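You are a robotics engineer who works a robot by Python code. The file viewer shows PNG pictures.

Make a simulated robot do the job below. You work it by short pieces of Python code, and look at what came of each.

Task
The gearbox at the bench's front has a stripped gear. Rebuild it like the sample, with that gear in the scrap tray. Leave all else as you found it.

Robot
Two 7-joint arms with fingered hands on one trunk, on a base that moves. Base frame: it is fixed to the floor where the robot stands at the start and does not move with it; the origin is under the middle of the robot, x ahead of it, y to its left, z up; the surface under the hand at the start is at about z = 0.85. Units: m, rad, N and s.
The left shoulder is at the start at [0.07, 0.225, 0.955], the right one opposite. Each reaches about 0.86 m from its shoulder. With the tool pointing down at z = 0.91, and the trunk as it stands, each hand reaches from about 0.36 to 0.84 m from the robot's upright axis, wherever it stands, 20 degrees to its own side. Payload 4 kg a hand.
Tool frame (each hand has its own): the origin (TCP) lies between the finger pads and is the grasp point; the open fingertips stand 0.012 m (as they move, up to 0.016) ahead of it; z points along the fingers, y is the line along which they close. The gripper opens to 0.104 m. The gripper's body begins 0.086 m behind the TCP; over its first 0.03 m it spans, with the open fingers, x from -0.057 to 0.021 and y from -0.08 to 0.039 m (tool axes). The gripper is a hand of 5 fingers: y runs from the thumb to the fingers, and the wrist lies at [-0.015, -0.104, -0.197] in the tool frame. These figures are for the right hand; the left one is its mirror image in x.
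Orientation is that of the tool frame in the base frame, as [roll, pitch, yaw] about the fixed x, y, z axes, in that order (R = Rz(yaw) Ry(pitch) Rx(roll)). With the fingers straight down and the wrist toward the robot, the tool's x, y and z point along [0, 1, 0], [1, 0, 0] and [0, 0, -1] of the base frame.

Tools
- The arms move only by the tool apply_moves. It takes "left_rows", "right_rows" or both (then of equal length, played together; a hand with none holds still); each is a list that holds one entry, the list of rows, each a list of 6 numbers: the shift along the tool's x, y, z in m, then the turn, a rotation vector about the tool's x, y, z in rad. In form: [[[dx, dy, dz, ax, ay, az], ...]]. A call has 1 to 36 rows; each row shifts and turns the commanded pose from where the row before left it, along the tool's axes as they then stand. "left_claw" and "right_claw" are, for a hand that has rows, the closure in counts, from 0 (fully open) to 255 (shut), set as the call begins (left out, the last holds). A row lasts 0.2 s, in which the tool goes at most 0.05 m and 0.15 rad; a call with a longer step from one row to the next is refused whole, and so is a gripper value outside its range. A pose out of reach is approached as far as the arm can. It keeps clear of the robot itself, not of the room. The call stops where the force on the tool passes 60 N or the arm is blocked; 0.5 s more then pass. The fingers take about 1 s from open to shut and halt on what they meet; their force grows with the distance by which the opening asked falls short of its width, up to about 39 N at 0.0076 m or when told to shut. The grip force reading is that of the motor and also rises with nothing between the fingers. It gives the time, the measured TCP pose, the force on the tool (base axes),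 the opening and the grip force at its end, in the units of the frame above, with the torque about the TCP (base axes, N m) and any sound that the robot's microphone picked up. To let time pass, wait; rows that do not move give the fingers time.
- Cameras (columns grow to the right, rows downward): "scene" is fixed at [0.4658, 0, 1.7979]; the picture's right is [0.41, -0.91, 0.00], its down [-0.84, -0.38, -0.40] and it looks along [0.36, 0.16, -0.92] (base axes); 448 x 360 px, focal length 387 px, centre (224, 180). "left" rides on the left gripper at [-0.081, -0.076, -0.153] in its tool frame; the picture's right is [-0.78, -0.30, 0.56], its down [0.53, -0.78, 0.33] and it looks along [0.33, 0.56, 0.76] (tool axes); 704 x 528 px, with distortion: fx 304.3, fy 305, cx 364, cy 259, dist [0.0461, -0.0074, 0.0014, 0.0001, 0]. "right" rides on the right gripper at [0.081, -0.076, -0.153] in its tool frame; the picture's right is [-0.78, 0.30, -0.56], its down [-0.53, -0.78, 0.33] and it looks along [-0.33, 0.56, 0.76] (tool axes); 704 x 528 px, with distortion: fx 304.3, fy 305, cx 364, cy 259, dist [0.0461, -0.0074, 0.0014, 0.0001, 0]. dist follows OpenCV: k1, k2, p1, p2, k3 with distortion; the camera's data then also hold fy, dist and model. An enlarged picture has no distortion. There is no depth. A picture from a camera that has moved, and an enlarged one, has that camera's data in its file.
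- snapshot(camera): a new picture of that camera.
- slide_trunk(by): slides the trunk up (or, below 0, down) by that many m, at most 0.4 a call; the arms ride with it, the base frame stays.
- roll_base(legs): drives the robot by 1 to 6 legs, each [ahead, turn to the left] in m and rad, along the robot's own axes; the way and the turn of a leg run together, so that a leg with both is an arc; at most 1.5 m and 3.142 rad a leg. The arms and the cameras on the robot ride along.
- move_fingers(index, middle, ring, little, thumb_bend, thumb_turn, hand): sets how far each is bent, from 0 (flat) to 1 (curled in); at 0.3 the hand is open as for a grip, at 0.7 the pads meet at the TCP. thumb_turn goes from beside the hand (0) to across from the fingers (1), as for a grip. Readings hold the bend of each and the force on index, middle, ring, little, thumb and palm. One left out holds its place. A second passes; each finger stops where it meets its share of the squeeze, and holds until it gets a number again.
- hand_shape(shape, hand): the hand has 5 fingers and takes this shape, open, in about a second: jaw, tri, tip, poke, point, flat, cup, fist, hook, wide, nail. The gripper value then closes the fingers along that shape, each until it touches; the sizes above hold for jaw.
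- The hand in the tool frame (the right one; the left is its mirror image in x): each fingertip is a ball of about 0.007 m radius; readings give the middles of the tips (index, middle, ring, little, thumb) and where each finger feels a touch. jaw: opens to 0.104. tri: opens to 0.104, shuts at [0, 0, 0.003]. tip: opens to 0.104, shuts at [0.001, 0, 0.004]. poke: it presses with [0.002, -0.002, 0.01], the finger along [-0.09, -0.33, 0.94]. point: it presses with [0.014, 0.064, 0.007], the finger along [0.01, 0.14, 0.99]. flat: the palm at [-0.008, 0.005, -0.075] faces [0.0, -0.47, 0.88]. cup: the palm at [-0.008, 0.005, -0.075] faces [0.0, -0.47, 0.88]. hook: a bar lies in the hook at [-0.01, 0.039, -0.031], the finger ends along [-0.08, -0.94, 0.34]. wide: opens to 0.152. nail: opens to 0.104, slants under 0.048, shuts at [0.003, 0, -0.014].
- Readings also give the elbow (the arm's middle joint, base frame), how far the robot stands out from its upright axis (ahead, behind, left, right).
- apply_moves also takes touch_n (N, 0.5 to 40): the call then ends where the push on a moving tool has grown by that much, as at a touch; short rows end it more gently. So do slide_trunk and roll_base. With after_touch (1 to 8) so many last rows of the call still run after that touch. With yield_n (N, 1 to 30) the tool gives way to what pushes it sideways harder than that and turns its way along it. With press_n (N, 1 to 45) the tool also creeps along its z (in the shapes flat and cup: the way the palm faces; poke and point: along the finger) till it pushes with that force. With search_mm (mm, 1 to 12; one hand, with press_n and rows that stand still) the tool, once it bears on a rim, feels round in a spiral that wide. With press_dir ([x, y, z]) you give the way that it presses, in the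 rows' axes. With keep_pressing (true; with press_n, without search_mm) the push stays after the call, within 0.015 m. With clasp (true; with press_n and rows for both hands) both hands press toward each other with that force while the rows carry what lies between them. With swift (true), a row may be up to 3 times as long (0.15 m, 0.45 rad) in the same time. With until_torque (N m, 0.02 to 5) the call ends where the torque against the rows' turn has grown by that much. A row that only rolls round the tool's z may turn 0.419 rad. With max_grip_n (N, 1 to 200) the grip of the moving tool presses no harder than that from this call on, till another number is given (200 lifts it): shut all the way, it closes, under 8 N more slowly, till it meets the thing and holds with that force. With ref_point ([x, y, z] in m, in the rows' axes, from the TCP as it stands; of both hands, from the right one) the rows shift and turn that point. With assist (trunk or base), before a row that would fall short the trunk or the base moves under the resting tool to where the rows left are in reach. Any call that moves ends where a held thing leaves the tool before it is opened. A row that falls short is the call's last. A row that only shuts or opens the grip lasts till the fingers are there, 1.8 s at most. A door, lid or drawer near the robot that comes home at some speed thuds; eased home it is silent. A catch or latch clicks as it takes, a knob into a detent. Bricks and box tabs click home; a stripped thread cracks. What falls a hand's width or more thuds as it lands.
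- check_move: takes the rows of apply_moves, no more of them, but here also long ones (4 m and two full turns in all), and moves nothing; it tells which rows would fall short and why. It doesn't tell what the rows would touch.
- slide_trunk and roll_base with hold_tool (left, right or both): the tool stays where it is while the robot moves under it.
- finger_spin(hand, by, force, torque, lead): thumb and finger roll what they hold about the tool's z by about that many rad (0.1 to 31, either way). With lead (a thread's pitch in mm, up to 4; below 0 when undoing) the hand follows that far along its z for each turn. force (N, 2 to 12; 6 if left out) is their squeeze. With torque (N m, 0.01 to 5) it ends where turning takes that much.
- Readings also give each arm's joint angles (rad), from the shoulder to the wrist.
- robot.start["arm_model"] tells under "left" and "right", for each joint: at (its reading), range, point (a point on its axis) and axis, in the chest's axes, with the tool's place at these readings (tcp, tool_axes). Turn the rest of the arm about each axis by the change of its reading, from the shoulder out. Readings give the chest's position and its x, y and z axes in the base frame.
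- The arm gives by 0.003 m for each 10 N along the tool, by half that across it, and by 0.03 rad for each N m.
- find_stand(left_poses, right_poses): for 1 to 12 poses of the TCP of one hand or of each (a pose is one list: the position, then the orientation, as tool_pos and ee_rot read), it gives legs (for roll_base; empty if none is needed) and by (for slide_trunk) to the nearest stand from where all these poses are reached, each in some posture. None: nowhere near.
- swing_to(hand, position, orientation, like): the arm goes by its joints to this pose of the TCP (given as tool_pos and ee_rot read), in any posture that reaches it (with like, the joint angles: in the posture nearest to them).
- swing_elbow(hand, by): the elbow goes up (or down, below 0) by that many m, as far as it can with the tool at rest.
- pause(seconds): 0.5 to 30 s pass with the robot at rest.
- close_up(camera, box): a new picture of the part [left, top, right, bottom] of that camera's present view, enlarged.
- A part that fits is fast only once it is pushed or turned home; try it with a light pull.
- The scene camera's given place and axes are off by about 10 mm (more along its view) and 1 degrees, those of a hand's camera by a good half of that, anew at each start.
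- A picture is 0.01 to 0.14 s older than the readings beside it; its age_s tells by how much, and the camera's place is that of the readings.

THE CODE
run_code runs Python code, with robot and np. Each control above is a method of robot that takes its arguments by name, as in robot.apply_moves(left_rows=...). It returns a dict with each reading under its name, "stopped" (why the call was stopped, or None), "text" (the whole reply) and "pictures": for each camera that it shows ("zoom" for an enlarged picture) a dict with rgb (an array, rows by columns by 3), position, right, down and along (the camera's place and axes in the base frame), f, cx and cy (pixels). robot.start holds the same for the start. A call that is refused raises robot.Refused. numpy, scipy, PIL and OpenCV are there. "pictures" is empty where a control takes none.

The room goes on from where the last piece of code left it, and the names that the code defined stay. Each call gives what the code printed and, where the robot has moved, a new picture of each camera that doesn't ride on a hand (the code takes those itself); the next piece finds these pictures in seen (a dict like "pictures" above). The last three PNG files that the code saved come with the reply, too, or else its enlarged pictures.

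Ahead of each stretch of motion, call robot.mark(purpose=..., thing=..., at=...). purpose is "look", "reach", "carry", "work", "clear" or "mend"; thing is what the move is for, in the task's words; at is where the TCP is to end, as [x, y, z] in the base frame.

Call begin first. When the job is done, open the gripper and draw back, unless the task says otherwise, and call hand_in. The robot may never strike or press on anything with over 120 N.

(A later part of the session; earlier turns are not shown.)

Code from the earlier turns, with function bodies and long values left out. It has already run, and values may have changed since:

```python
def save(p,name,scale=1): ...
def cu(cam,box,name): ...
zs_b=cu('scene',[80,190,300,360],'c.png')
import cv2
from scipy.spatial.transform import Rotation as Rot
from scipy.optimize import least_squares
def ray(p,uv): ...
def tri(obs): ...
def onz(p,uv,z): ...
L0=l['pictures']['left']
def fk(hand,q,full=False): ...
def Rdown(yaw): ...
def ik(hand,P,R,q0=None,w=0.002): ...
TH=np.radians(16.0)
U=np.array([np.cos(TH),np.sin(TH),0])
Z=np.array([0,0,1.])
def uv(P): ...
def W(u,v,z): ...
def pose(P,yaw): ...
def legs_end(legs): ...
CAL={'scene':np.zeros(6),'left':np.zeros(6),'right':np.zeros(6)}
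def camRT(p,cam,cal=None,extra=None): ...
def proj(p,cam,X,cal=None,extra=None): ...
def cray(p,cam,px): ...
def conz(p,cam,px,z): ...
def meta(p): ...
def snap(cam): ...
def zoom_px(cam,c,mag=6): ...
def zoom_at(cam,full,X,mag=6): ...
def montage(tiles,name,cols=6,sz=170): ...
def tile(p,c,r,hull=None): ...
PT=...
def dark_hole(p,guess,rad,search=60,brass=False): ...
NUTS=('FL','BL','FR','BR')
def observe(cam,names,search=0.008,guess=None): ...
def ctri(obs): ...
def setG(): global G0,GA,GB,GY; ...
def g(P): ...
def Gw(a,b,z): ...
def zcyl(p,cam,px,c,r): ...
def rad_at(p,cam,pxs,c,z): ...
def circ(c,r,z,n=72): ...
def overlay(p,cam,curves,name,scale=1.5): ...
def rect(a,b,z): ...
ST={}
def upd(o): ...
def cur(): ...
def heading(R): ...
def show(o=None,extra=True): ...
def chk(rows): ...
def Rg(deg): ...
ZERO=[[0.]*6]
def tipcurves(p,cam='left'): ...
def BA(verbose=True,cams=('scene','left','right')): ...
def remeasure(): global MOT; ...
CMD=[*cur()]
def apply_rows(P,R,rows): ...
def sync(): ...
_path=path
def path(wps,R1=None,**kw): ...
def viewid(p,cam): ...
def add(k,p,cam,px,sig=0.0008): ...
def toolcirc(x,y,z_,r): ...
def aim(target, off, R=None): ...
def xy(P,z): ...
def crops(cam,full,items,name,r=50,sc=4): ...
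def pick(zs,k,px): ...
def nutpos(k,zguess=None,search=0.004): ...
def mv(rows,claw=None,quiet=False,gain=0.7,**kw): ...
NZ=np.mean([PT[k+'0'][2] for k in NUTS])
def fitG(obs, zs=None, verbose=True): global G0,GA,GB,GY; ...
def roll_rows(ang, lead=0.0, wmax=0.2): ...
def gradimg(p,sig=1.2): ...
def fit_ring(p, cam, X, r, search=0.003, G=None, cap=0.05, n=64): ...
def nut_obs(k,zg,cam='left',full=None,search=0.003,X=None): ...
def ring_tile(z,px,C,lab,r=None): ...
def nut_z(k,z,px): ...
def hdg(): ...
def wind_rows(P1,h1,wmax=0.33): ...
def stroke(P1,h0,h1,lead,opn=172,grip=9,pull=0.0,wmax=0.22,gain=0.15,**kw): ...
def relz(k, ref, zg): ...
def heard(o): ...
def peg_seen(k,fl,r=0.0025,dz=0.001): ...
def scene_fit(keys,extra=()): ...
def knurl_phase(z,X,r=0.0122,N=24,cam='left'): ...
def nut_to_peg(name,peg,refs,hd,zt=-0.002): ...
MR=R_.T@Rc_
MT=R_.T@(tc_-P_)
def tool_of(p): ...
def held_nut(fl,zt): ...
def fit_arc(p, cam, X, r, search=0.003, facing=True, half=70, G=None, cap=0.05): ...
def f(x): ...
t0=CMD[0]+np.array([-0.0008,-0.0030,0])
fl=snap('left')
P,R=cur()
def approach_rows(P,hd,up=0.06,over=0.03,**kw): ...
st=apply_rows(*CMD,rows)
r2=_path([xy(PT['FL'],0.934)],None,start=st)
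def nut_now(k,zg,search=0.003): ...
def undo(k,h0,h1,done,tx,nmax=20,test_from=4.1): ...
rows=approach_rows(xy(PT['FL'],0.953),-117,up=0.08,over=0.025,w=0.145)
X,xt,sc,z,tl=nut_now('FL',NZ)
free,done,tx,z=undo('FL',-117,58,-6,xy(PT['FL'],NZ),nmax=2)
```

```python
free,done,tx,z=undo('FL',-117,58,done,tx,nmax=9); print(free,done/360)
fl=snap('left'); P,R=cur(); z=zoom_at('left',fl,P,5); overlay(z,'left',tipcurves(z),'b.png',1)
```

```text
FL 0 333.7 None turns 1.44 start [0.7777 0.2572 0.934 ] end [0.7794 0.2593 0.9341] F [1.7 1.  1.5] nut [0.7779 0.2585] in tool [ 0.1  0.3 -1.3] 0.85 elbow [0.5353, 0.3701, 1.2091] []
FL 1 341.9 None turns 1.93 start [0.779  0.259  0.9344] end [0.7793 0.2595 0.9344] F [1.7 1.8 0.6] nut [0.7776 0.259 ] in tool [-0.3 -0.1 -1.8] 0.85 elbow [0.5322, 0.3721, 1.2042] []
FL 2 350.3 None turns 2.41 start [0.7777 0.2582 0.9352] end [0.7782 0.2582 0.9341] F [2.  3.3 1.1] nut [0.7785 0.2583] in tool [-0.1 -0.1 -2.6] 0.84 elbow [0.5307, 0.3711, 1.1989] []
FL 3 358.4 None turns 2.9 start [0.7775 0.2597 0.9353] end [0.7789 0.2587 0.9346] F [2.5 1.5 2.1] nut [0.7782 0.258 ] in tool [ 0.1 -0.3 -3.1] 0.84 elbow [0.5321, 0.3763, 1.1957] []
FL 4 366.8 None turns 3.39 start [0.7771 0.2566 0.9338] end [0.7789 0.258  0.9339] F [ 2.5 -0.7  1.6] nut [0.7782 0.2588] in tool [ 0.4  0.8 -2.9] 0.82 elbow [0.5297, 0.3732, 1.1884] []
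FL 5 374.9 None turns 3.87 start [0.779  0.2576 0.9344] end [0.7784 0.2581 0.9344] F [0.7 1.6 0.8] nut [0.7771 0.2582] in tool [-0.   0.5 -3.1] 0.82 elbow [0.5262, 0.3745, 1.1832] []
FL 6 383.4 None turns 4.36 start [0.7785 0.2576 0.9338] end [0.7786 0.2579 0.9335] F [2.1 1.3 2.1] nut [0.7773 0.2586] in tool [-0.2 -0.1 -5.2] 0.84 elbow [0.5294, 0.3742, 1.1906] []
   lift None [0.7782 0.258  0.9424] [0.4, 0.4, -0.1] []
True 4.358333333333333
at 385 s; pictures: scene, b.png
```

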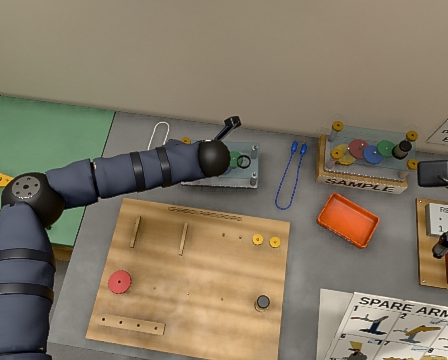

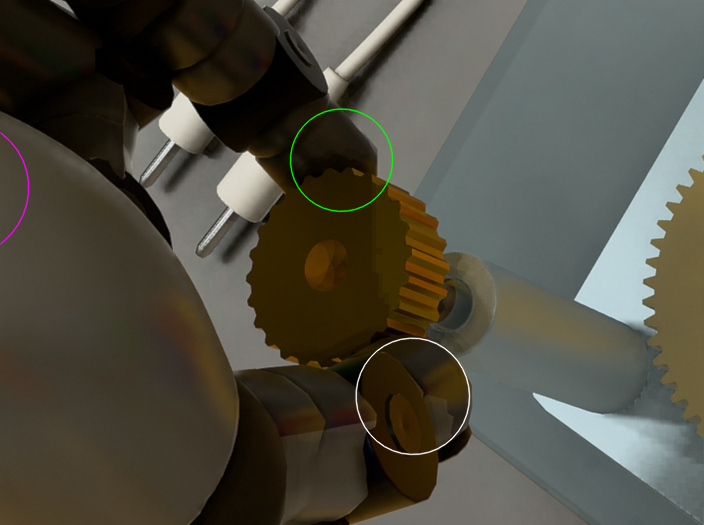

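```python
def locate(fl,marks,prior=0.0009,show_=None):
    # marks: (name,X,r) level circles of known place; returns the true tool pose for this picture
    ob=[];T=[]
    for k,X,r in marks:
        c=proj(fl,'left',X)
        if not(8<c[0]<696 and 8<c[1]<520): continue
        z=zoom_at('left',fl,X); px,sc,C=fit_ring(z,'left',X,r,0.0025,cap=0.02 if r<0.002 else 0.05); T.append(ring_tile(z,px,C,f'{k} {sc:.2f}',r=max(45,1.2*np.ptp(C,axis=0).max())))
        if sc>0.7: ob.append((z,X,px))
    Pp,Rp=tool_of(fl); Pm=cur()[0]; o0=Pp-0.5*(Pp+Pm)
    def f(x):
        r=[(proj(z,'left',X,extra=np.r_[-x[:3],x[3:]])-px)/z['f']/0.0006 for z,X,px in ob]
        return np.r_[np.concatenate(r) if r else [],(x[:3]-o0)/prior,x[3:]/0.0012]
    s=least_squares(f,np.r_[o0,0,0,0],x_scale=1e-3,loss='soft_l1',f_scale=2); dR=Rot.from_rotvec(s.x[3:]).as_matrix(); tc=camRT(fl,'left')[1]
    P=tc-s.x[:3]+dR@(Pp-tc); print('  locate: pic',Pp,'read',Pm,'fit',P,'n',len(ob),'res',np.round(s.fun[:2*len(ob)],1))
    if show_ and T: montage(T,show_,cols=max(len(T),3))
    return P,dR@Rp
def nut_in_tool(fl,zt):
    Xn,xt,sc,z=held_nut(fl,zt); ym=0.5*(ST['left_fingertips'][0][1]+ST['left_fingertips'][4][1])
    d=(xt-(MT+MR@CAL['left'][:3])); d/=d[2]
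    dz=((ym-xt[1])*d[1]/0.0005**2)/(d[1]**2/0.0005**2+1/0.001**2)
    return xt+d*dz,sc,z,Xn
def nut_to_peg(name,peg,refs,hd,zt=-0.002):
    robot.mark(purpose='carry',thing=name,at=xy(PT[peg],0.873).tolist())
    hov=xy(PT[peg],0.873+0.0125+0.024+zt)
    d=hov-CMD[0]; d[2]=0; d/=np.linalg.norm(d)
    mv(path([CMD[0]+Z*0.022,hov+Z*0.05-d*0.02,hov],Rg(hd),blend=0.025,v=0.035,w=0.145,rspan=(0.03,0.92)),gain=0.5)
    fl=snap('left'); xt,sc,z,Xn=nut_in_tool(fl,zt)
    P,R=locate(fl,[(k,PT[k],0.00155) for k in refs],show_='c.png')
    dP=PT[peg]-(P+R@xt); dP[2]=0; print('nut in tool',xt,round(sc,2),'shift',dP)
    assert sc>0.7 and np.linalg.norm(dP)<0.005
    t0=CMD[0]+dP; z1=max(0.8725+zt,0.8712)+(CMD[0][2]-P[2])
    o=mv(path([xy(t0,t0[2]-0.008),xy(t0,z1)],v=0.005,acc=0.003,blend=0.004)+ZERO*2,touch_n=2.5,gain=0.3)
    fl=snap('left'); P,R=cur(); z=zoom_at('left',fl,P-Z*0.004,5); save(z,'b.png')
    return o
o=nut_to_peg('front left nut','p2',['p1','p2','g3','g2'],-15,zt=-0.004)
```

```text
t=387.6 stopped=None P=[0.6984 0.0674 0.9006] g=[-0.1822 -0.0608  0.9006] head_g=-14.9 tilt=[-0.    -0.005] F=[-0.3, -0.6, -0.6] T=[-0.02, -0.04, 0.03] gap=0.0203 grip=4.1 ff=[3.2, 0.1, 0.1, 0.1, 3.3, 0.1]
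   tips [[-0.0014, 0.0169, 0.0043], [0.0078, -0.0029, -0.0564], [0.0247, -0.0053, -0.0631], [0.0365, -0.0058, -0.0686], [0.0006, -0.0191, 0.003]] q [1.342, 0.761, -1.768, 1.97, 0.606, -1.358, 1.716] elbow [0.5345, 0.3636, 1.1826]
   > left_touch: [[-0.0008, 0.0122, 0.0039], -, -, -, [0.0005, -0.0139, 0.0022]]
   > left joints allow a turn about the tool's z of: [1.047, -1.745]
   err mm [ 1.   0.1 -4.9] mrad [-5. -1. -1.]
  locate: pic [0.698  0.068  0.9003] read [0.6984 0.0674 0.9006] fit [0.6976 0.068  0.9   ] n 2 res [15.8  8.9 -5.5 -3.7]
nut in tool [ 0.0005 -0.0008 -0.0046] 0.92 shift [ 0.0007 -0.0011  0.    ]
t=389.5 stopped=None P=[0.6998 0.0655 0.8725] g=[-0.1816 -0.0631  0.8725] head_g=-14.9 tilt=[-0.    -0.005] F=[-0.2, 0.2, -0.3] T=[-0.03, 0.04, -0.01] gap=0.02 grip=3.9 ff=[3.2, 0.0, 0.0, 0.1, 3.3, 0.1]
   tips [[-0.0014, 0.0169, 0.0043], [0.0078, -0.0029, -0.0564], [0.0247, -0.0053, -0.0631], [0.0369, -0.0062, -0.0681], [0.0006, -0.0191, 0.003]] q [1.285, 0.742, -1.782, 1.92, 0.548, -1.321, 1.737] elbow [0.5313, 0.3577, 1.1667]
   > left_mean force: [-0.16, 0.18, -0.14]
   > left_touch: [[0.0006, 0.0123, 0.0038], -, -, -, [0.0003, -0.0146, 0.0024]]
   > left joints allow a turn about the tool's z of: [1.047, -1.745]
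   err mm [ 0.7 -0.8  0.7] mrad [0. 0. 0.]
at 390 s; pictures: scene, c.png, b.png
```

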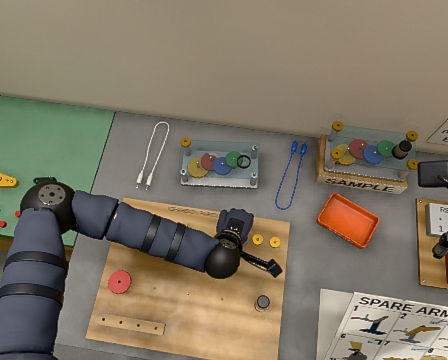

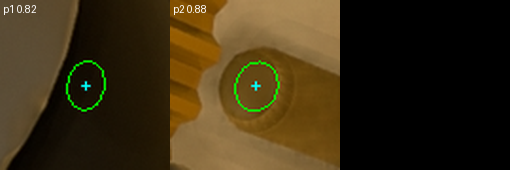

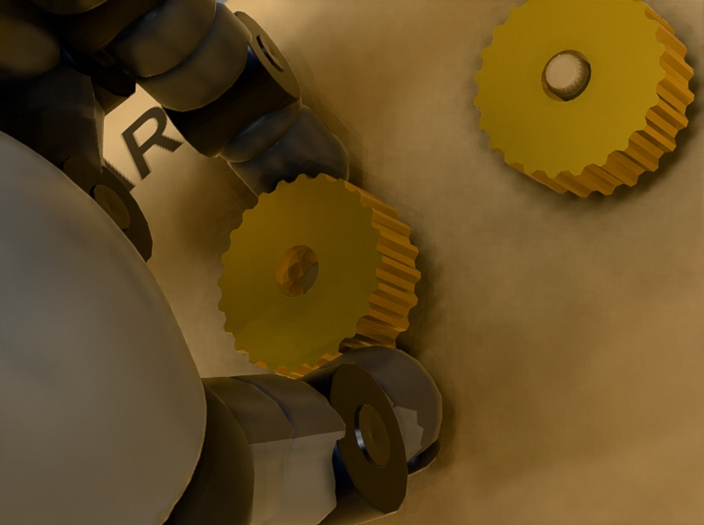

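```python
HAND=np.array([(0,285),(90,290),(255,183),(290,190),(345,218),(370,262),(380,290),(380,318),(392,345),(345,388),(305,390),(245,350),(170,450),(135,528),(0,528)],np.float32)
def visible(fl,X,m=3):
    c=proj(fl,'left',X); R,t=camRT(fl,'left')
    return (X-t)@R[:,2]>0.03 and 8<c[0]<696 and 8<c[1]<520 and cv2.pointPolygonTest(HAND,(float(c[0]),float(c[1])),True)<-m
_locate=locate
def locate(fl,marks,**kw): return _locate(fl,[m for m in marks if visible(fl,m[1])],**kw)
mv([[0,0,0.002,0,0,0]],touch_n=2.5,quiet=True,gain=0.2)
robot.mark(purpose='clear',thing='front left nut',at=(CMD[0]+Z*0.03).tolist())
mv(ZERO,claw=165,quiet=True,gain=0.2)
fs=snap('scene'); z,px,sc,C=nut_obs('BL',NZ,cam='scene',full=fs); print('BL by scene',conz(z,'scene',px,NZ)-PT['BL'],sc)
robot.mark(purpose='reach',thing='back left nut',at=xy(PT['BL'],0.934).tolist())
rows=approach_rows(xy(PT['BL'],0.953),-88,up=0.085,over=0.025,w=0.145)
st=apply_rows(*CMD,rows); r2=_path([xy(PT['BL'],0.934)],None,start=st); chk(rows+r2+[[0,0,0,0,0,-np.radians(14.3)]]*10)
```

```text
BL by scene [-0.     -0.0001 -0.    ] 0.9999962589888706
27 rows; every row is in reach
left fingertips at the last pose, as now bent (base frame): [[0.854, 0.312, 0.931], [0.838, 0.285, 0.983], [0.822, 0.286, 0.991], [0.811, 0.288, 0.998], [0.842, 0.261, 0.932]]
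at 392 s; pictures: scene, 500_zoom.png
```

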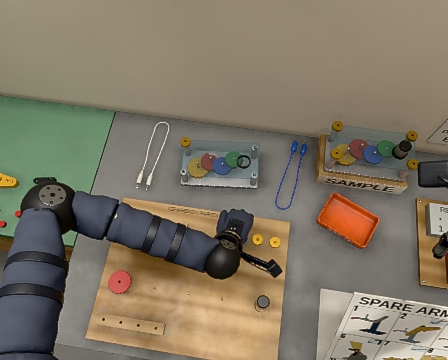

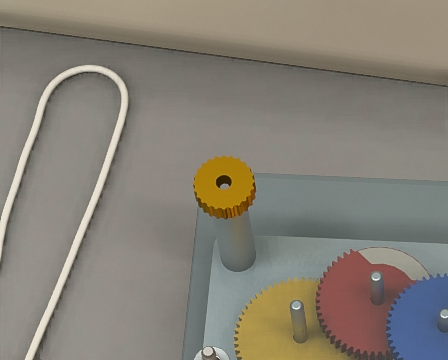

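```python
mv(rows,claw=165,gain=0.5)
X,xt,sc,z,tl=nut_now('BL',NZ); print(X,PT['BL'],xt,sc); assert np.linalg.norm(X-PT['BL'])<0.004
mv(path([xy(PT['BL'],NZ+0.0006)],Rg(-88),v=0.008,acc=0.005),gain=0.3)
robot.mark(purpose='work',thing='back left nut',at=xy(PT['BL'],0.938).tolist())
free,done,tx,z=undo('BL',-88,55,-6,xy(PT['BL'],NZ),nmax=13); print(free,done/360)
fl=snap('left'); P,R=cur(); z=zoom_at('left',fl,P,5); overlay(z,'left',tipcurves(z),'b.png',1)
```

```text
t=394.8 stopped=None P=[0.8476 0.2891 0.9534] g=[0.0379 0.0907 0.9534] head_g=-87.9 tilt=[-0.     0.004] F=[-0.1, -0.4, -0.6] T=[-0.03, 0.04, 0.0] gap=0.0369 grip=0.0 ff=[0.0, 0.1, 0.1, 0.1, 0.1, 0.0]
   tips [[-0.0001, 0.0262, 0.0035], [0.0099, -0.0037, -0.0468], [0.025, -0.007, -0.0548], [0.0362, -0.0085, -0.0619], [-0.0003, -0.0267, 0.0033]] q [1.356, 0.885, -1.511, 0.794, 2.169, -1.145, -1.262] elbow [0.5118, 0.3963, 1.2015]
   > left joints allow a turn about the tool's z of: [0.349, -3.142]
   err mm [-1.   2.5  0.4] mrad [ 2. -4. -1.]
[0.8492 0.287  0.934 ] [0.8486 0.2866 0.934 ] [0.0002 0.0028 0.0184] 0.9998446222400456
t=395.9 stopped=None P=[0.8489 0.2864 0.9348] g=[0.0381 0.0877 0.9348] head_g=-87.9 tilt=[0.002 0.005] F=[-0.1, 0.0, -0.1] T=[0.0, -0.02, -0.01] gap=0.0369 grip=0.1 ff=[0.1, 0.1, 0.0, 0.1, 0.0, 0.1]
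   tips [[-0.0001, 0.0262, 0.0035], [0.0099, -0.0037, -0.0468], [0.025, -0.007, -0.0548], [0.0362, -0.0085, -0.0619], [-0.0003, -0.0267, 0.0033]] q [1.319, 0.857, -1.497, 0.756, 2.173, -1.127, -1.292] elbow [0.5158, 0.3903, 1.1959]
   > left joints allow a turn about the tool's z of: [0.175, -0.698]
   err mm [ 0.3 -0.2  0.2] mrad [ 4. -4. -1.]
BL 0 400.0 None turns 0.38 start [0.8489 0.2864 0.9348] end [0.8494 0.2869 0.9361] F [0.2 0.8 1.4] nut [0.8488 0.2849] in tool [-0.4  0.1  0.2] 0.77 elbow [0.558, 0.3375, 1.2284] []
BL 1 407.6 None turns 0.78 start [0.8481 0.284  0.9363] end [0.8492 0.285  0.9339] F [2.9 0.2 0.7] nut [0.8497 0.2856] in tool [-0.2  0.2 -1.4] 0.78 elbow [0.5519, 0.3388, 1.2161] []
BL 2 415.2 None turns 1.18 start [0.8474 0.286  0.9333] end [0.8503 0.2865 0.9347] F [ 2.9 -0.1  1.2] nut [0.8498 0.2857] in tool [ 0.  -1.  -3.3] 0.77 elbow [0.5512, 0.3423, 1.2001] []
BL 3 422.6 None turns 1.57 start [0.8479 0.285  0.9332] end [0.8484 0.2855 0.9336] F [2.2 0.5 0.2] nut [0.8478 0.2871] in tool [ 0.4  1.2 -1.3] 0.8 elbow [0.5482, 0.3421, 1.1948] []
BL 4 429.8 None turns 1.97 start [0.8488 0.2845 0.9334] end [0.849  0.2854 0.9337] F [2.7 1.3 0.4] nut [0.8482 0.2862] in tool [ 0.6  0.3 -2.9] 0.74 elbow [0.5453, 0.3435, 1.1918] []
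BL 5 437.1 None turns 2.37 start [0.8489 0.2858 0.9342] end [0.8503 0.2859 0.9337] F [2.8 2.3 2.6] nut [0.8479 0.2867] in tool [ 0.2  0.4 -2.7] 0.75 elbow [0.5459, 0.341, 1.1844] []
BL 6 444.9 None turns 2.76 start [0.8488 0.285  0.9338] end [0.8488 0.286  0.9332] F [2.6 2.  0.8] nut [0.8484 0.2852] in tool [-0.7 -0.4 -4.1] 0.75 elbow [0.5475, 0.3437, 1.1889] []
BL 7 452.3 None turns 3.16 start [0.8474 0.2843 0.9326] end [0.8503 0.2859 0.9332] F [4.8 0.9 0.1] nut [0.8481 0.2873] in tool [ 1.   0.6 -3.6] 0.72 elbow [0.5465, 0.3428, 1.1859] []
BL 8 460.2 None turns 3.56 start [0.8506 0.2859 0.9341] end [0.8487 0.2875 0.9353] F [1.3 2.4 0.2] nut [0.8493 0.2863] in tool [-0.6 -0.4 -3.4] 0.75 elbow [0.5466, 0.3423, 1.1899] []
BL 9 467.3 None turns 3.96 start [0.8482 0.2856 0.9348] end [0.8485 0.2859 0.9346] F [0.8 1.9 0.6] nut [0.848  0.2864] in tool [ 0.6  1.  -3.2] 0.75 elbow [0.5438, 0.3421, 1.1848] []
BL 10 474.2 None turns 4.35 start [0.848  0.2859 0.935 ] end [0.8493 0.286  0.9342] F [1.5 1.5 0.4] nut [0.8478 0.2854] in tool [ 0.4  0.8 -4.7] 0.76 elbow [0.5495, 0.3412, 1.1877] []
   lift None [0.849  0.2854 0.9421] [0.2, 0.2, -0.2] []
True 4.352777777777778
at 475 s; pictures: scene, b.png
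```

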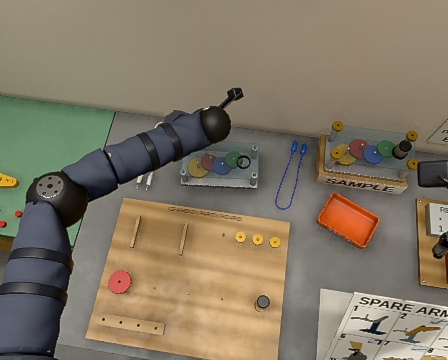

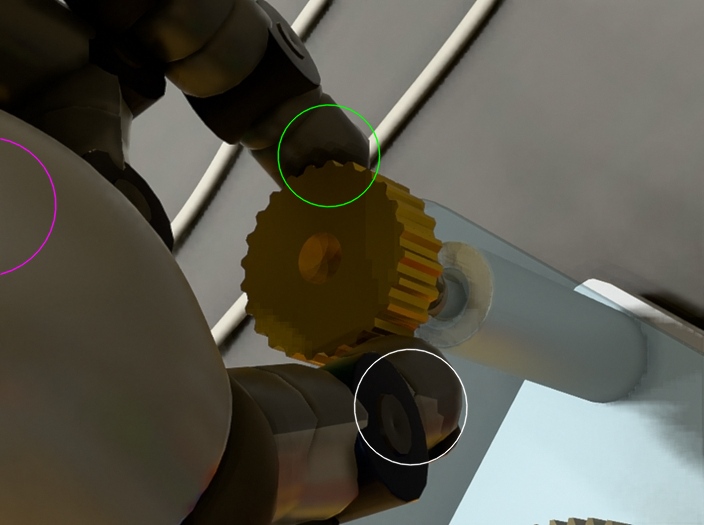

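```python
sync()
o=nut_to_peg('back left nut','p1',['p1','p2','p3','p4'],-15,zt=-0.004)
```

```text
t=478.3 stopped=None P=[0.6859 0.1062 0.9067] g=[-0.1796 -0.0201  0.9067] head_g=-14.9 tilt=[ 0.003 -0.002] F=[0.2, 0.5, 0.7] T=[0.0, 0.01, 0.02] gap=0.0212 grip=9.2 ff=[8.3, 0.0, 0.0, 0.1, 8.3, 0.0]
   tips [[-0.0005, 0.0169, 0.0045], [0.0075, -0.0022, -0.0588], [0.0247, -0.0051, -0.0659], [0.0367, -0.0054, -0.0701], [0.0003, -0.0196, 0.0033]] q [1.278, 0.894, -1.716, 2.051, 0.56, -1.342, 1.663] elbow [0.5083, 0.4027, 1.1819]
   > left_touch: [[0.0009, 0.0119, 0.0042], -, -, -, [0.0018, -0.0142, 0.0032]]
   > left joints allow a turn about the tool's z of: [1.047, -1.571]
   err mm [-0.2 -1.3  1.2] mrad [-3.  3. -2.]
  locate: pic [0.6865 0.1066 0.9047] read [0.6859 0.1062 0.9067] fit [0.6866 0.1069 0.9076] n 4 res [10.3  8.1 -7.8  0.4  1.2 -4.4 -1.2 -0.5]
nut in tool [ 0.0002 -0.0009 -0.005 ] 0.97 shift [0.0005 0.0004 0.    ]
t=480.6 stopped=None P=[0.6872 0.1079 0.8706] g=[-0.1778 -0.019   0.8706] head_g=-14.8 tilt=[ 0.001 -0.002] F=[-1.1, -0.4, 0.3] T=[-0.01, -0.01, 0.0] gap=0.021 grip=9.1 ff=[8.3, 0.0, 0.0, 0.0, 9.4, 0.0]
   tips [[-0.0005, 0.0169, 0.0045], [0.0075, -0.0022, -0.0588], [0.0247, -0.0051, -0.0659], [0.0367, -0.0054, -0.0701], [0.0003, -0.0196, 0.0033]] q [1.229, 0.867, -1.759, 1.988, 0.49, -1.285, 1.705] elbow [0.5065, 0.3945, 1.1706]
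   > left_mean force: [0.25, 0.17, 0.53]
   > left_touch: [[0.0005, 0.0124, 0.0045], -, -, -, [0.0004, -0.0149, 0.0039]]
   > left joints allow a turn about the tool's z of: [1.047, -1.745]
   err mm [0.7 0.6 0.9] mrad [-1. -0. -3.]
at 481 s; pictures: scene, c.png, b.png
```

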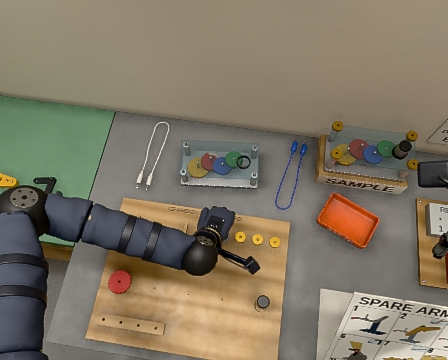

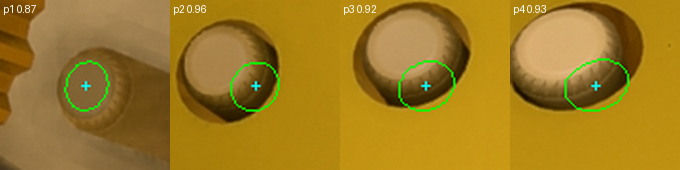

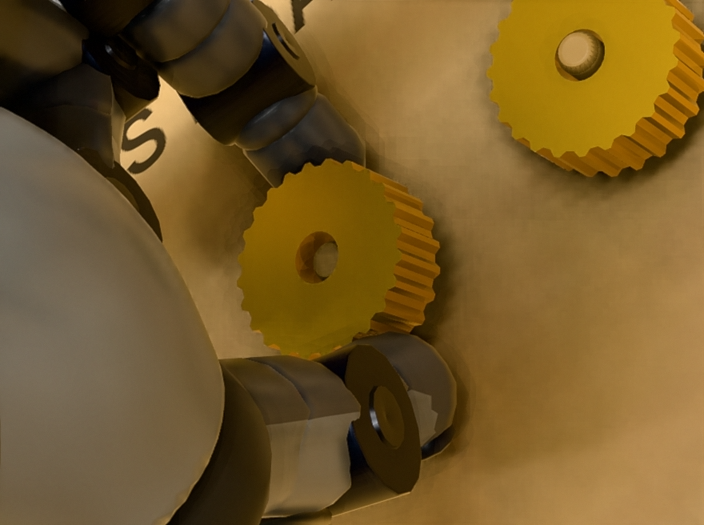

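```python
robot.mark(purpose='clear',thing='back left nut',at=(CMD[0]+Z*0.03).tolist())
mv(ZERO,claw=165,quiet=True,gain=0.2)
fs=snap('scene'); zsL=zoom_at('scene',fs,Gw(0,0.05,0.92),6); zsR=zoom_at('scene',fs,Gw(0,-0.05,0.92),6)
LIDT=0.9215; LIDB=0.9165
cv=[circ(PT[k],.0075,LIDB) for k in NUTS]+[circ(PT[k],.002,0.929) for k in NUTS]+[rect(.05,.1,LIDT)]
overlay(zsL,'scene',cv,'a.png',2); overlay(zsR,'scene',cv,'c.png',2)
robot.mark(purpose='reach',thing='cover',at=Gw(0,-0.004,0.921).tolist())
mv(approach_rows(Gw(0,-0.004,0.96),0,up=0.085,over=0.02),gain=0.5)
upd(robot.hand_shape(shape='wide',hand='left')); show()
fl=snap('left'); overlay(fl,'left',cv,'b.png',1.5)
```

```text
t=484.6 stopped=None P=[0.8474 0.1878 0.9604] g=[ 0.0006 -0.0035  0.9604] head_g=-0.2 tilt=[-0.003  0.003] F=[0.1, -0.2, -0.2] T=[0.01, -0.03, 0.01] gap=0.0364 grip=0.1 ff=[0.0, 0.0, 0.0, 0.1, 0.1, 0.0]
   tips [[-0.0003, 0.0253, 0.0039], [0.0089, -0.0037, -0.0475], [0.0249, -0.0067, -0.0561], [0.0371, -0.0082, -0.0623], [0.0003, -0.026, 0.0031]] q [1.415, 0.822, -1.616, 1.482, 0.84, -1.225, 1.388] elbow [0.527, 0.3783, 1.2146]
   > left joints allow a turn about the tool's z of: [2.094, -1.571]
   err mm [0.3 0.7 0.4] mrad [ 4. -2.  4.]
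t=485.5 stopped=None P=[0.8475 0.1878 0.9605] g=[ 0.0007 -0.0035  0.9605] head_g=-0.2 tilt=[-0.003  0.002] F=[0.7, 0.1, -0.4] T=[0.04, 0.03, -0.01] gap=0.1507 grip=0.1 ff=[0.1, 0.0, 0.0, 0.0, 0.0, 0.1]
   tips [[-0.0056, 0.0814, -0.0127], [0.0112, 0.0766, -0.0095], [0.0291, 0.0762, -0.0133], [0.0468, 0.0702, -0.029], [-0.0004, -0.0837, -0.0154]] q [1.415, 0.824, -1.616, 1.484, 0.838, -1.225, 1.388] elbow [0.527, 0.3783, 1.2146]
at 486 s; pictures: scene, a.png, c.png, b.png
```

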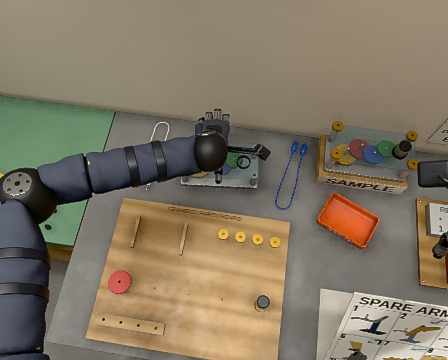

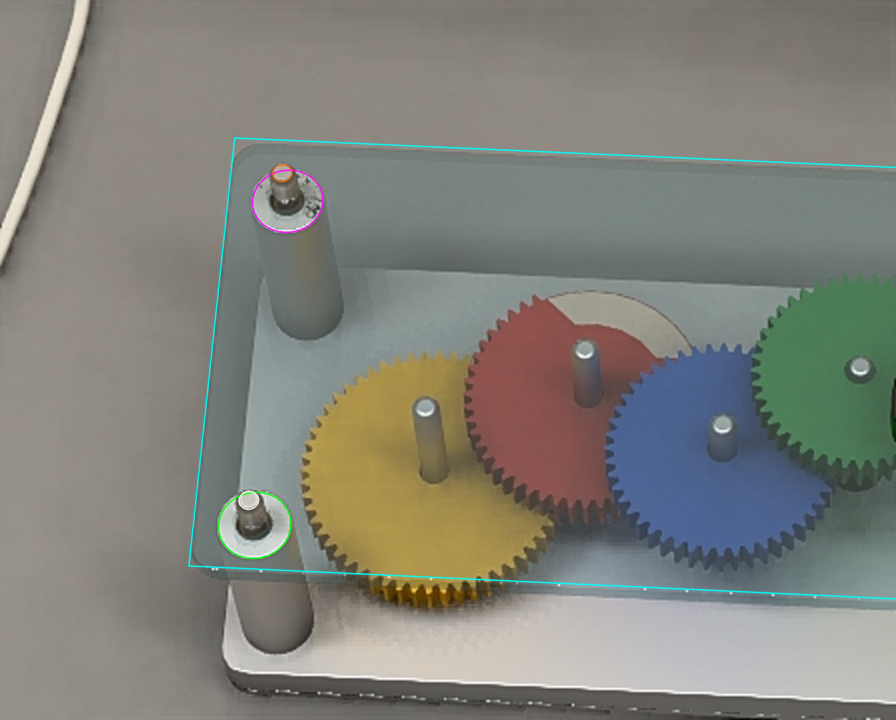

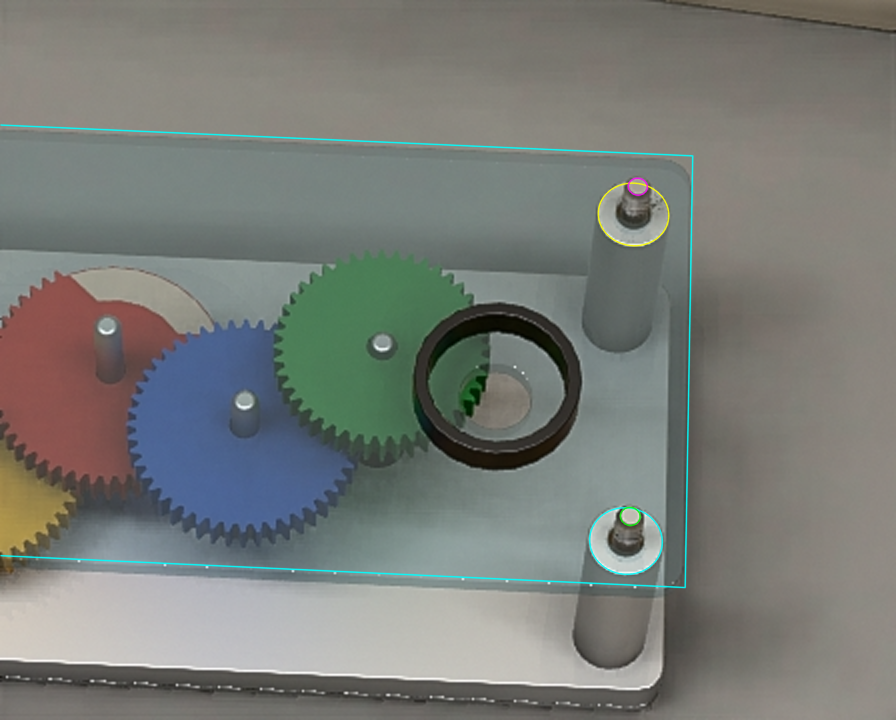

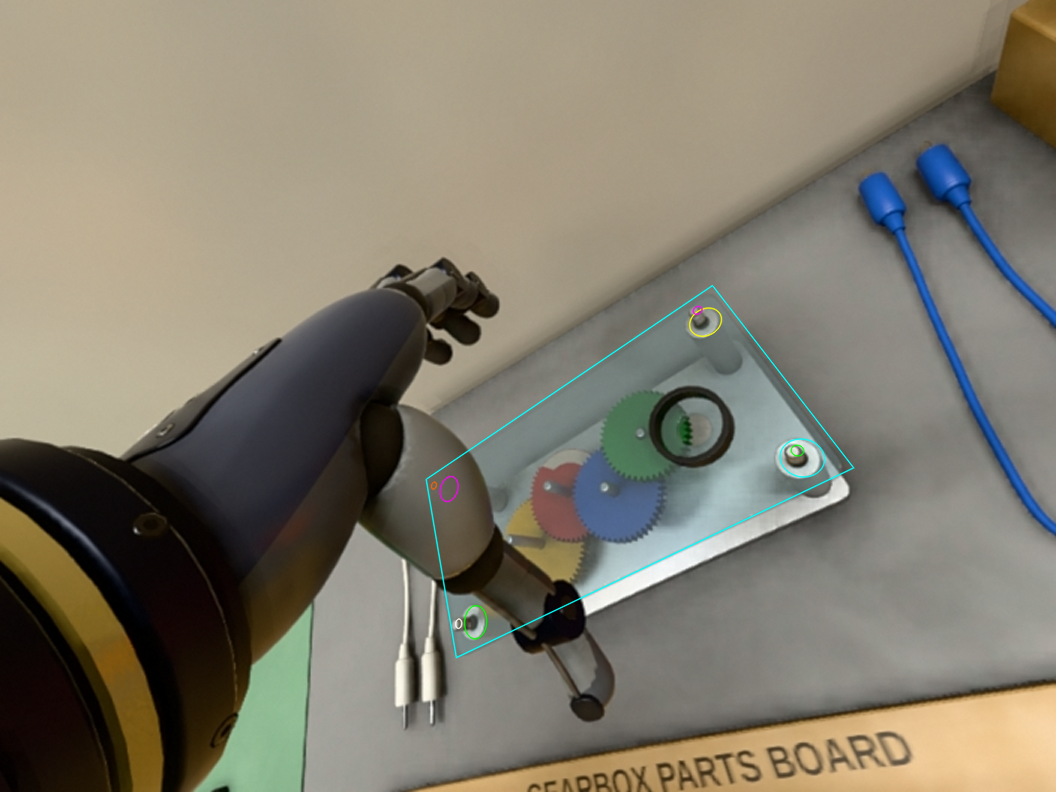

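```python
mv(path([Gw(-0.0005,-0.004,0.926)],Rg(0),v=0.012,acc=0.006),claw=62,gain=0.5)
fl=snap('left'); P,R=cur(); z=zoom_at('left',fl,P-GB*0.02,1.8); overlay(z,'left',tipcurves(z)+[rect(.05,.1,LIDT),rect(.05,.1,LIDB)],'b.png',1.5)
```

```text
t=487.0 stopped=None P=[0.847  0.1867 0.9272] g=[-0.0002 -0.0044  0.9272] head_g=-0.2 tilt=[-0.003  0.002] F=[-0.3, 0.0, -0.2] T=[0.0, 0.0, -0.02] gap=0.1172 grip=0.2 ff=[0.0, 0.1, 0.1, 0.1, 0.0, 0.0]
   tips [[-0.0055, 0.0621, 0.0002], [0.0111, 0.0636, 0.001], [0.0272, 0.0652, -0.0042], [0.043, 0.0632, -0.0232], [0.0, -0.0639, -0.0005]] q [1.354, 0.805, -1.623, 1.454, 0.789, -1.178, 1.422] elbow [0.5296, 0.3742, 1.1956]
   > left joints allow a turn about the tool's z of: [2.094, -1.571]
   err mm [ 0.4 -0.2  1.2] mrad [ 3. -2.  4.]
at 487 s; pictures: scene, b.png
```

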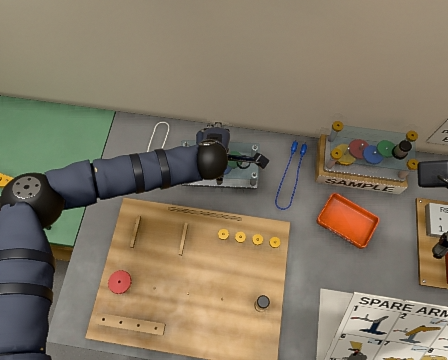

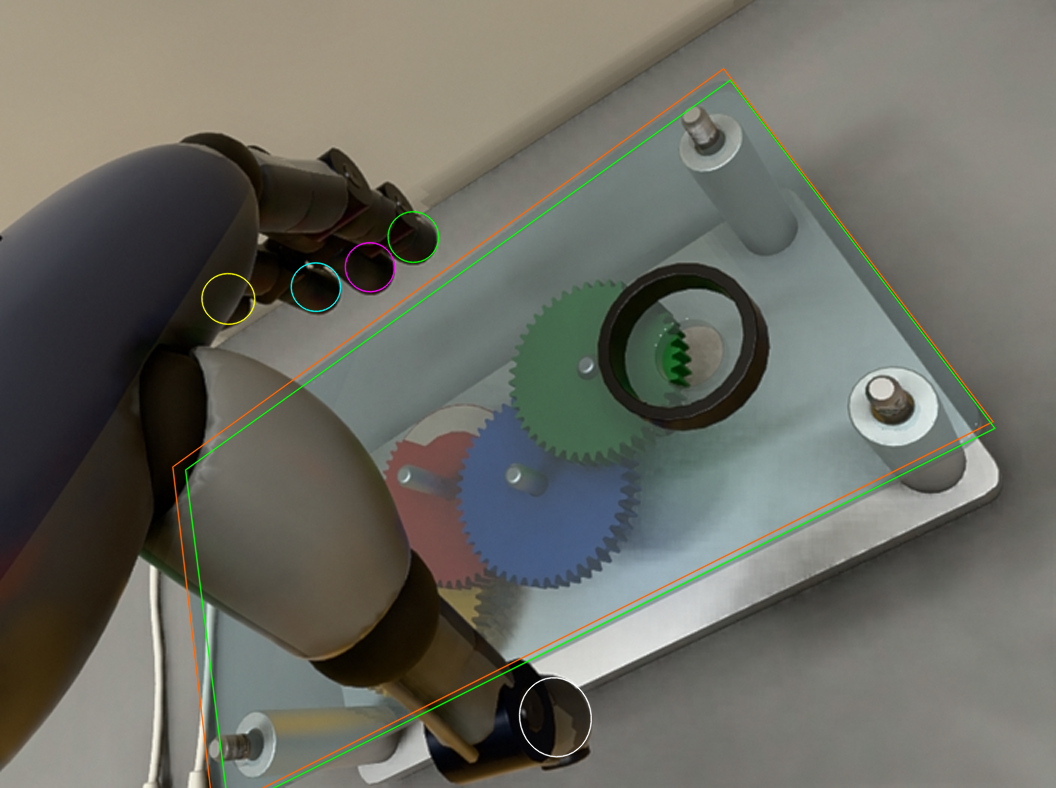

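```python
mv(path([Gw(-0.0005,-0.004,0.9203)],Rg(0),v=0.006,acc=0.004),gain=0.5)
mv(ZERO*4,claw=255,max_grip_n=14,gain=0)
fl=snap('left'); P,R=cur(); zlid0=zoom_at('left',fl,P-GB*0.02,1.8); overlay(zlid0,'left',tipcurves(zlid0)+[rect(.05,.1,LIDT)],'b.png',1.5)
zlidFR0=zoom_at('left',fl,xy(PT['FR'],0.92)); save(zlidFR0,'a.png')
```

```text
t=488.0 stopped=None P=[0.8458 0.1877 0.9181] g=[-0.001  -0.003   0.9181] head_g=0.0 tilt=[ 0.    -0.001] F=[0.2, -0.5, -0.3] T=[0.03, 0.03, 0.04] gap=0.1136 grip=0.0 ff=[0.0, 0.0, 0.0, 0.0, 0.0, 0.0]
   tips [[-0.006, 0.0648, 0.0002], [0.0111, 0.0652, 0.0009], [0.0272, 0.0652, -0.0042], [0.043, 0.0632, -0.0232], [0.0003, -0.065, -0.0014]] q [1.339, 0.799, -1.627, 1.447, 0.771, -1.171, 1.44] elbow [0.5261, 0.3768, 1.1898]
   > left joints allow a turn about the tool's z of: [2.094, -1.571]
   err mm [-0.8  0.8 -2.2] mrad [-1.  0. -0.]
t=490.1 stopped=None P=[0.8466 0.186  0.9199] g=[-0.0008 -0.0049  0.9199] head_g=-0.1 tilt=[-0.004 -0.001] F=[0.7, 0.5, 2.8] T=[-0.11, 0.15, -0.1] gap=0.0959 grip=13.7 ff=[6.1, 5.3, 2.9, 0.0, 12.9, 0.1]
   tips [[-0.0062, 0.0573, 0.0026], [0.0107, 0.056, 0.0038], [0.0265, 0.0557, -0.0006], [0.0426, 0.0486, -0.0152], [0.0005, -0.0559, 0.0032]] q [1.34, 0.799, -1.625, 1.447, 0.778, -1.169, 1.433] elbow [0.5291, 0.3752, 1.1945]
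   > left_mean force: [1.01, 0.3, 1.06]
   > left_touch: [[-0.0067, 0.0502, -0.0012], [0.0108, 0.0501, 0.0036], [0.0269, 0.0509, -0.0004], -, [0.0002, -0.0492, -0.0012]]
   > left joints allow a turn about the tool's z of: [2.094, -1.571]
   err mm [ 0.4 -1.3  0.7] mrad [ 1. -4.  2.]
at 490 s; pictures: scene, b.png, a.png
```

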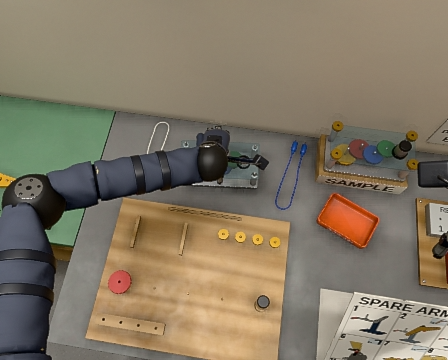

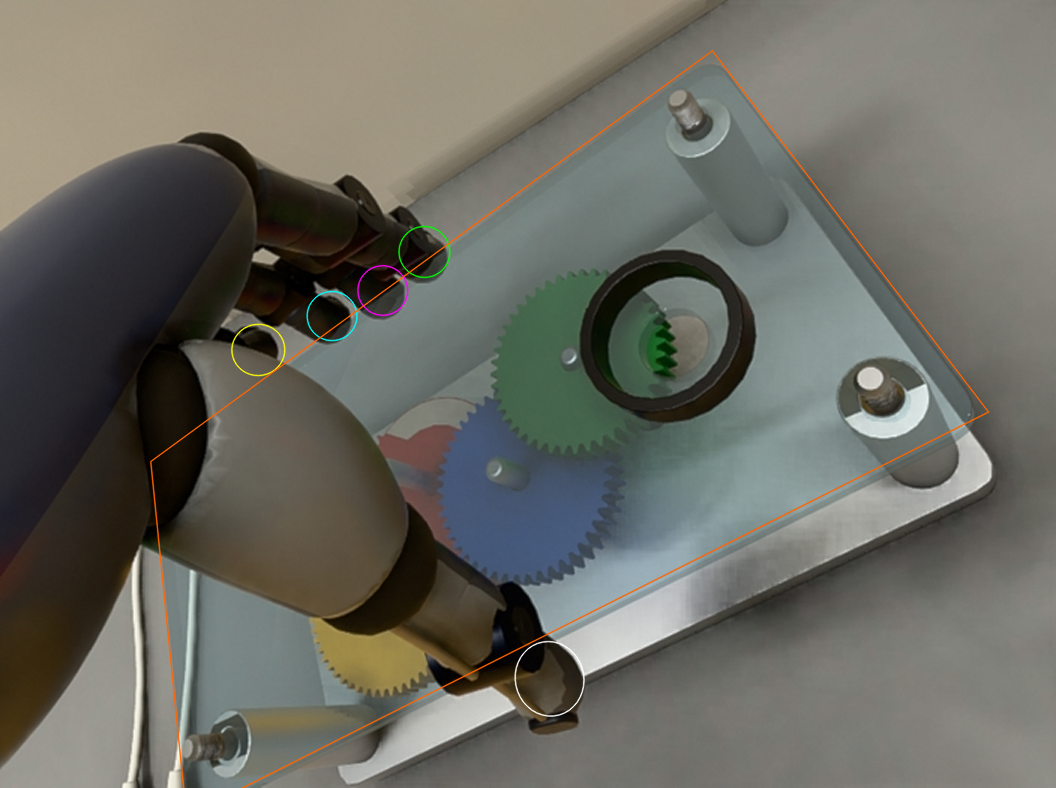

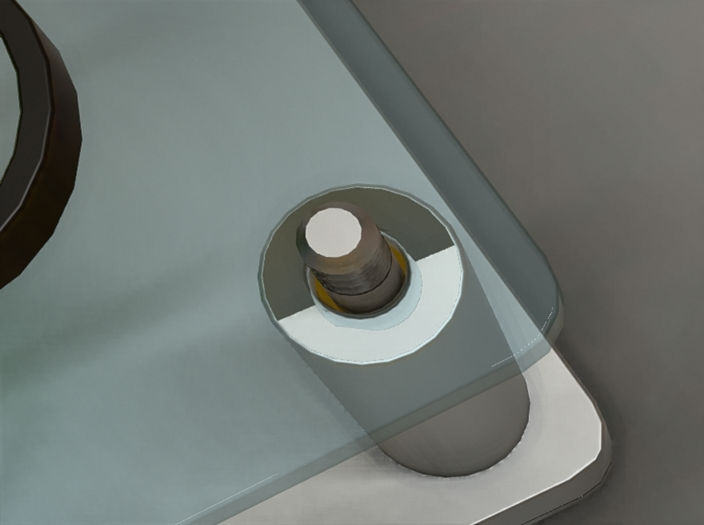

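```python
LID_GRIP=(cur(),(CMD[0].copy(),CMD[1].copy()))
robot.mark(purpose='carry',thing='cover',at=W(0.675,0.064,0.875).tolist())
o=mv(path([CMD[0]+Z*0.024],v=0.004,acc=0.002)+ZERO*2,touch_n=7,gain=0.3)
fl=snap('left'); P,R=cur(); zlid1=zoom_at('left',fl,P-GB*0.02,1.8); dz=P[2]-0.9199; overlay(zlid1,'left',tipcurves(zlid1)+[rect(.05,.1,LIDT+dz)],'b.png',1.5)
for n,pxs,pxl in [('R0',(217.5,81),(505,159)),('R1',(205,145.5),(557,183)),('L0',(121.5,66.5),(444,225.5)),('L1',(106,130),(483,255.5))]:
    X,e=ctri([(zs_b,'scene',pxs),(L0,'left',pxl)]); print(n,uv(X),e)
```

```text
t=492.3 stopped=None P=[0.8463 0.1863 0.9425] g=[-0.001  -0.0045  0.9425] head_g=0.1 tilt=[ 0.    -0.003] F=[0.5, -0.3, -1.1] T=[0.03, -0.01, 0.01] gap=0.0952 grip=13.7 ff=[4.7, 5.5, 3.2, 0.0, 13.0, 0.1]
   tips [[-0.0052, 0.0562, 0.0027], [0.0108, 0.0555, 0.0036], [0.0268, 0.055, -0.0002], [0.0427, 0.0479, -0.0153], [0.0, -0.0547, 0.003]] q [1.37, 0.813, -1.604, 1.475, 0.798, -1.213, 1.412] elbow [0.5253, 0.3786, 1.1994]
   > left_mean force: [-0.05, -0.25, -1.45]
   > left_touch: [[-0.0064, 0.0512, -0.0001], [0.0109, 0.05, 0.0045], [0.0267, 0.0501, 0.0002], -, [-0.0007, -0.0504, -0.0006]]
   > left joints allow a turn about the tool's z of: [2.094, -1.571]
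   err mm [ 0.1 -1.  -0.7] mrad [-2. -1. -1.]
R0 [0.7049 0.0086 0.8664] [0.3, 0.3]
R1 [0.6249 0.0082 0.8717] [0.5, 0.5]
L0 [0.7058 0.1285 0.8614] [2.1, 2.1]
L1 [0.625  0.127  0.8719] [0.3, 0.3]
at 492 s; pictures: scene, b.png
```

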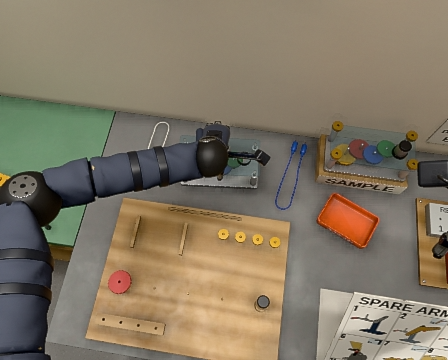

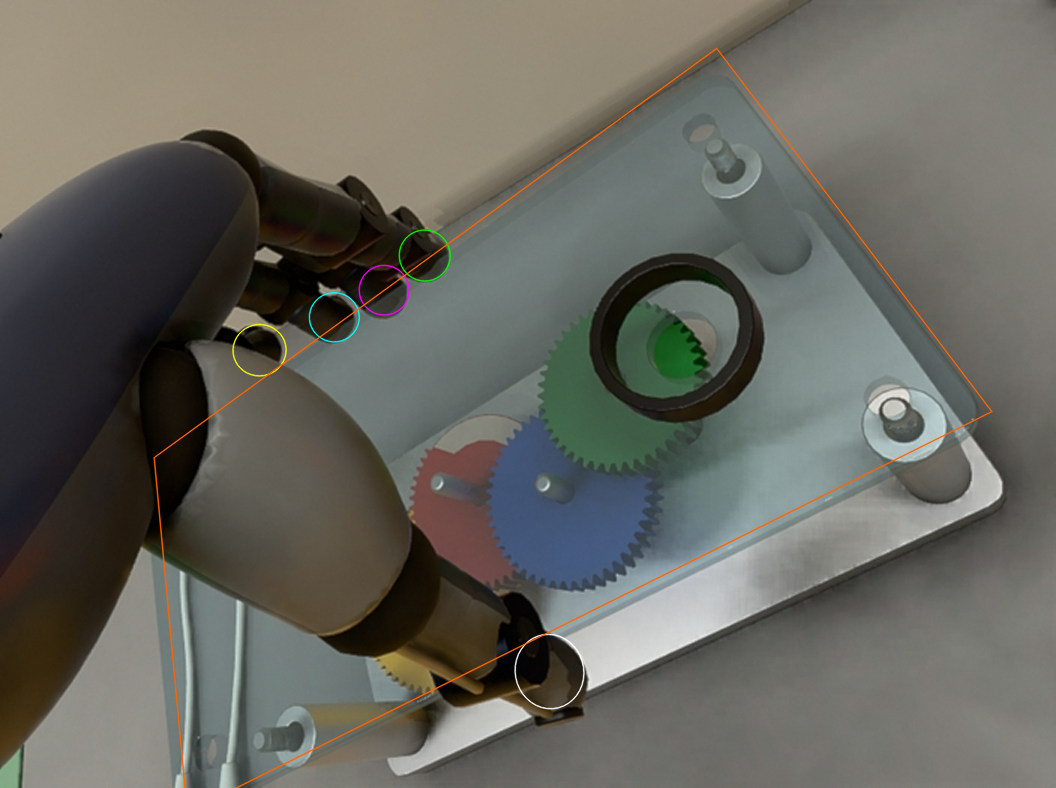

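```python
LIDP=W(0.665,0.066,0.875); hd=np.degrees(TH-GY)
rows=path([CMD[0]+Z*0.03,xy(LIDP,0.965)+U*0.04,xy(LIDP,0.895)],Rg(hd),blend=0.035,v=0.035,rspan=(0.1,0.8)); chk(rows)
mv(rows,gain=0.5)
o=mv(path([xy(LIDP,0.870)],Rg(hd),v=0.004,acc=0.003),touch_n=3)
fl=snap('left'); save(fl,'l.png',1.5)
```

```text
11 rows; every row is in reach
left fingertips at the last pose, as now bent (base frame): [[0.676, 0.257, 0.892], [0.671, 0.272, 0.891], [0.666, 0.287, 0.895], [0.655, 0.301, 0.91], [0.568, 0.231, 0.891]]
t=494.9 stopped=None P=[0.6217 0.2447 0.8956] g=[-0.1885  0.1323  0.8956] head_g=-5.5 tilt=[-0.    -0.003] F=[-0.1, -0.1, -0.9] T=[-0.03, 0.03, 0.02] gap=0.0971 grip=14.0 ff=[5.1, 4.6, 3.2, 0.1, 12.2, 0.0]
   tips [[-0.0064, 0.0562, 0.0036], [0.0108, 0.0555, 0.0036], [0.0278, 0.0547, 0.0002], [0.0429, 0.0492, -0.0149], [0.0017, -0.0561, 0.0021]] q [1.21, 1.335, -1.787, 2.274, 0.426, -1.232, 1.735] elbow [0.3991, 0.4925, 1.2104]
   > left_touch: [[-0.006, 0.0504, 0.0014], [0.0107, 0.0496, 0.0042], [0.0278, 0.0504, -0.0007], -, [0.0013, -0.05, 0.0008]]
   > left joints allow a turn about the tool's z of: [0.873, -1.571]
   err mm [ 0.7 -2.   0.6] mrad [-3. -1. -1.]
t=497.0 stopped=stopped in row 8 (left hand): the force on the tool changed by as much as was asked; the commanded pose now lies on the row's line, as far along as the tool got P=[0.6203 0.2467 0.8761] g=[-0.1891  0.1347  0.8761] head_g=-5.6 tilt=[-0.003 -0.001] F=[-0.2, 0.2, 0.7] T=[-0.11, 0.05, -0.02] gap=0.0968 grip=14.1 ff=[5.1, 5.5, 3.4, 0.1, 12.7, 0.0]
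   tips [[-0.0052, 0.0565, 0.0043], [0.0106, 0.0532, 0.004], [0.0277, 0.0537, -0.0005], [0.0429, 0.0492, -0.0149], [0.0004, -0.0565, 0.0018]] q [1.168, 1.319, -1.798, 2.239, 0.38, -1.203, 1.763] elbow [0.4043, 0.491, 1.203]
   > left_touch: [[-0.0057, 0.0492, -0.0006], [0.0102, 0.0501, 0.0035], [0.0278, 0.0486, -0.0003], -, [-0.0002, -0.0502, 0.0008]]
   > left joints allow a turn about the tool's z of: [0.873, -1.571]
   > stopped in row 8 (left hand): the force on the tool changed by as much as was asked; the commanded pose now lies on the row's line, as far along as the tool got
   err mm [-0.7 -0.   6.1] mrad [-1. -3.  1.]
at 497 s; pictures: scene, l.png
```

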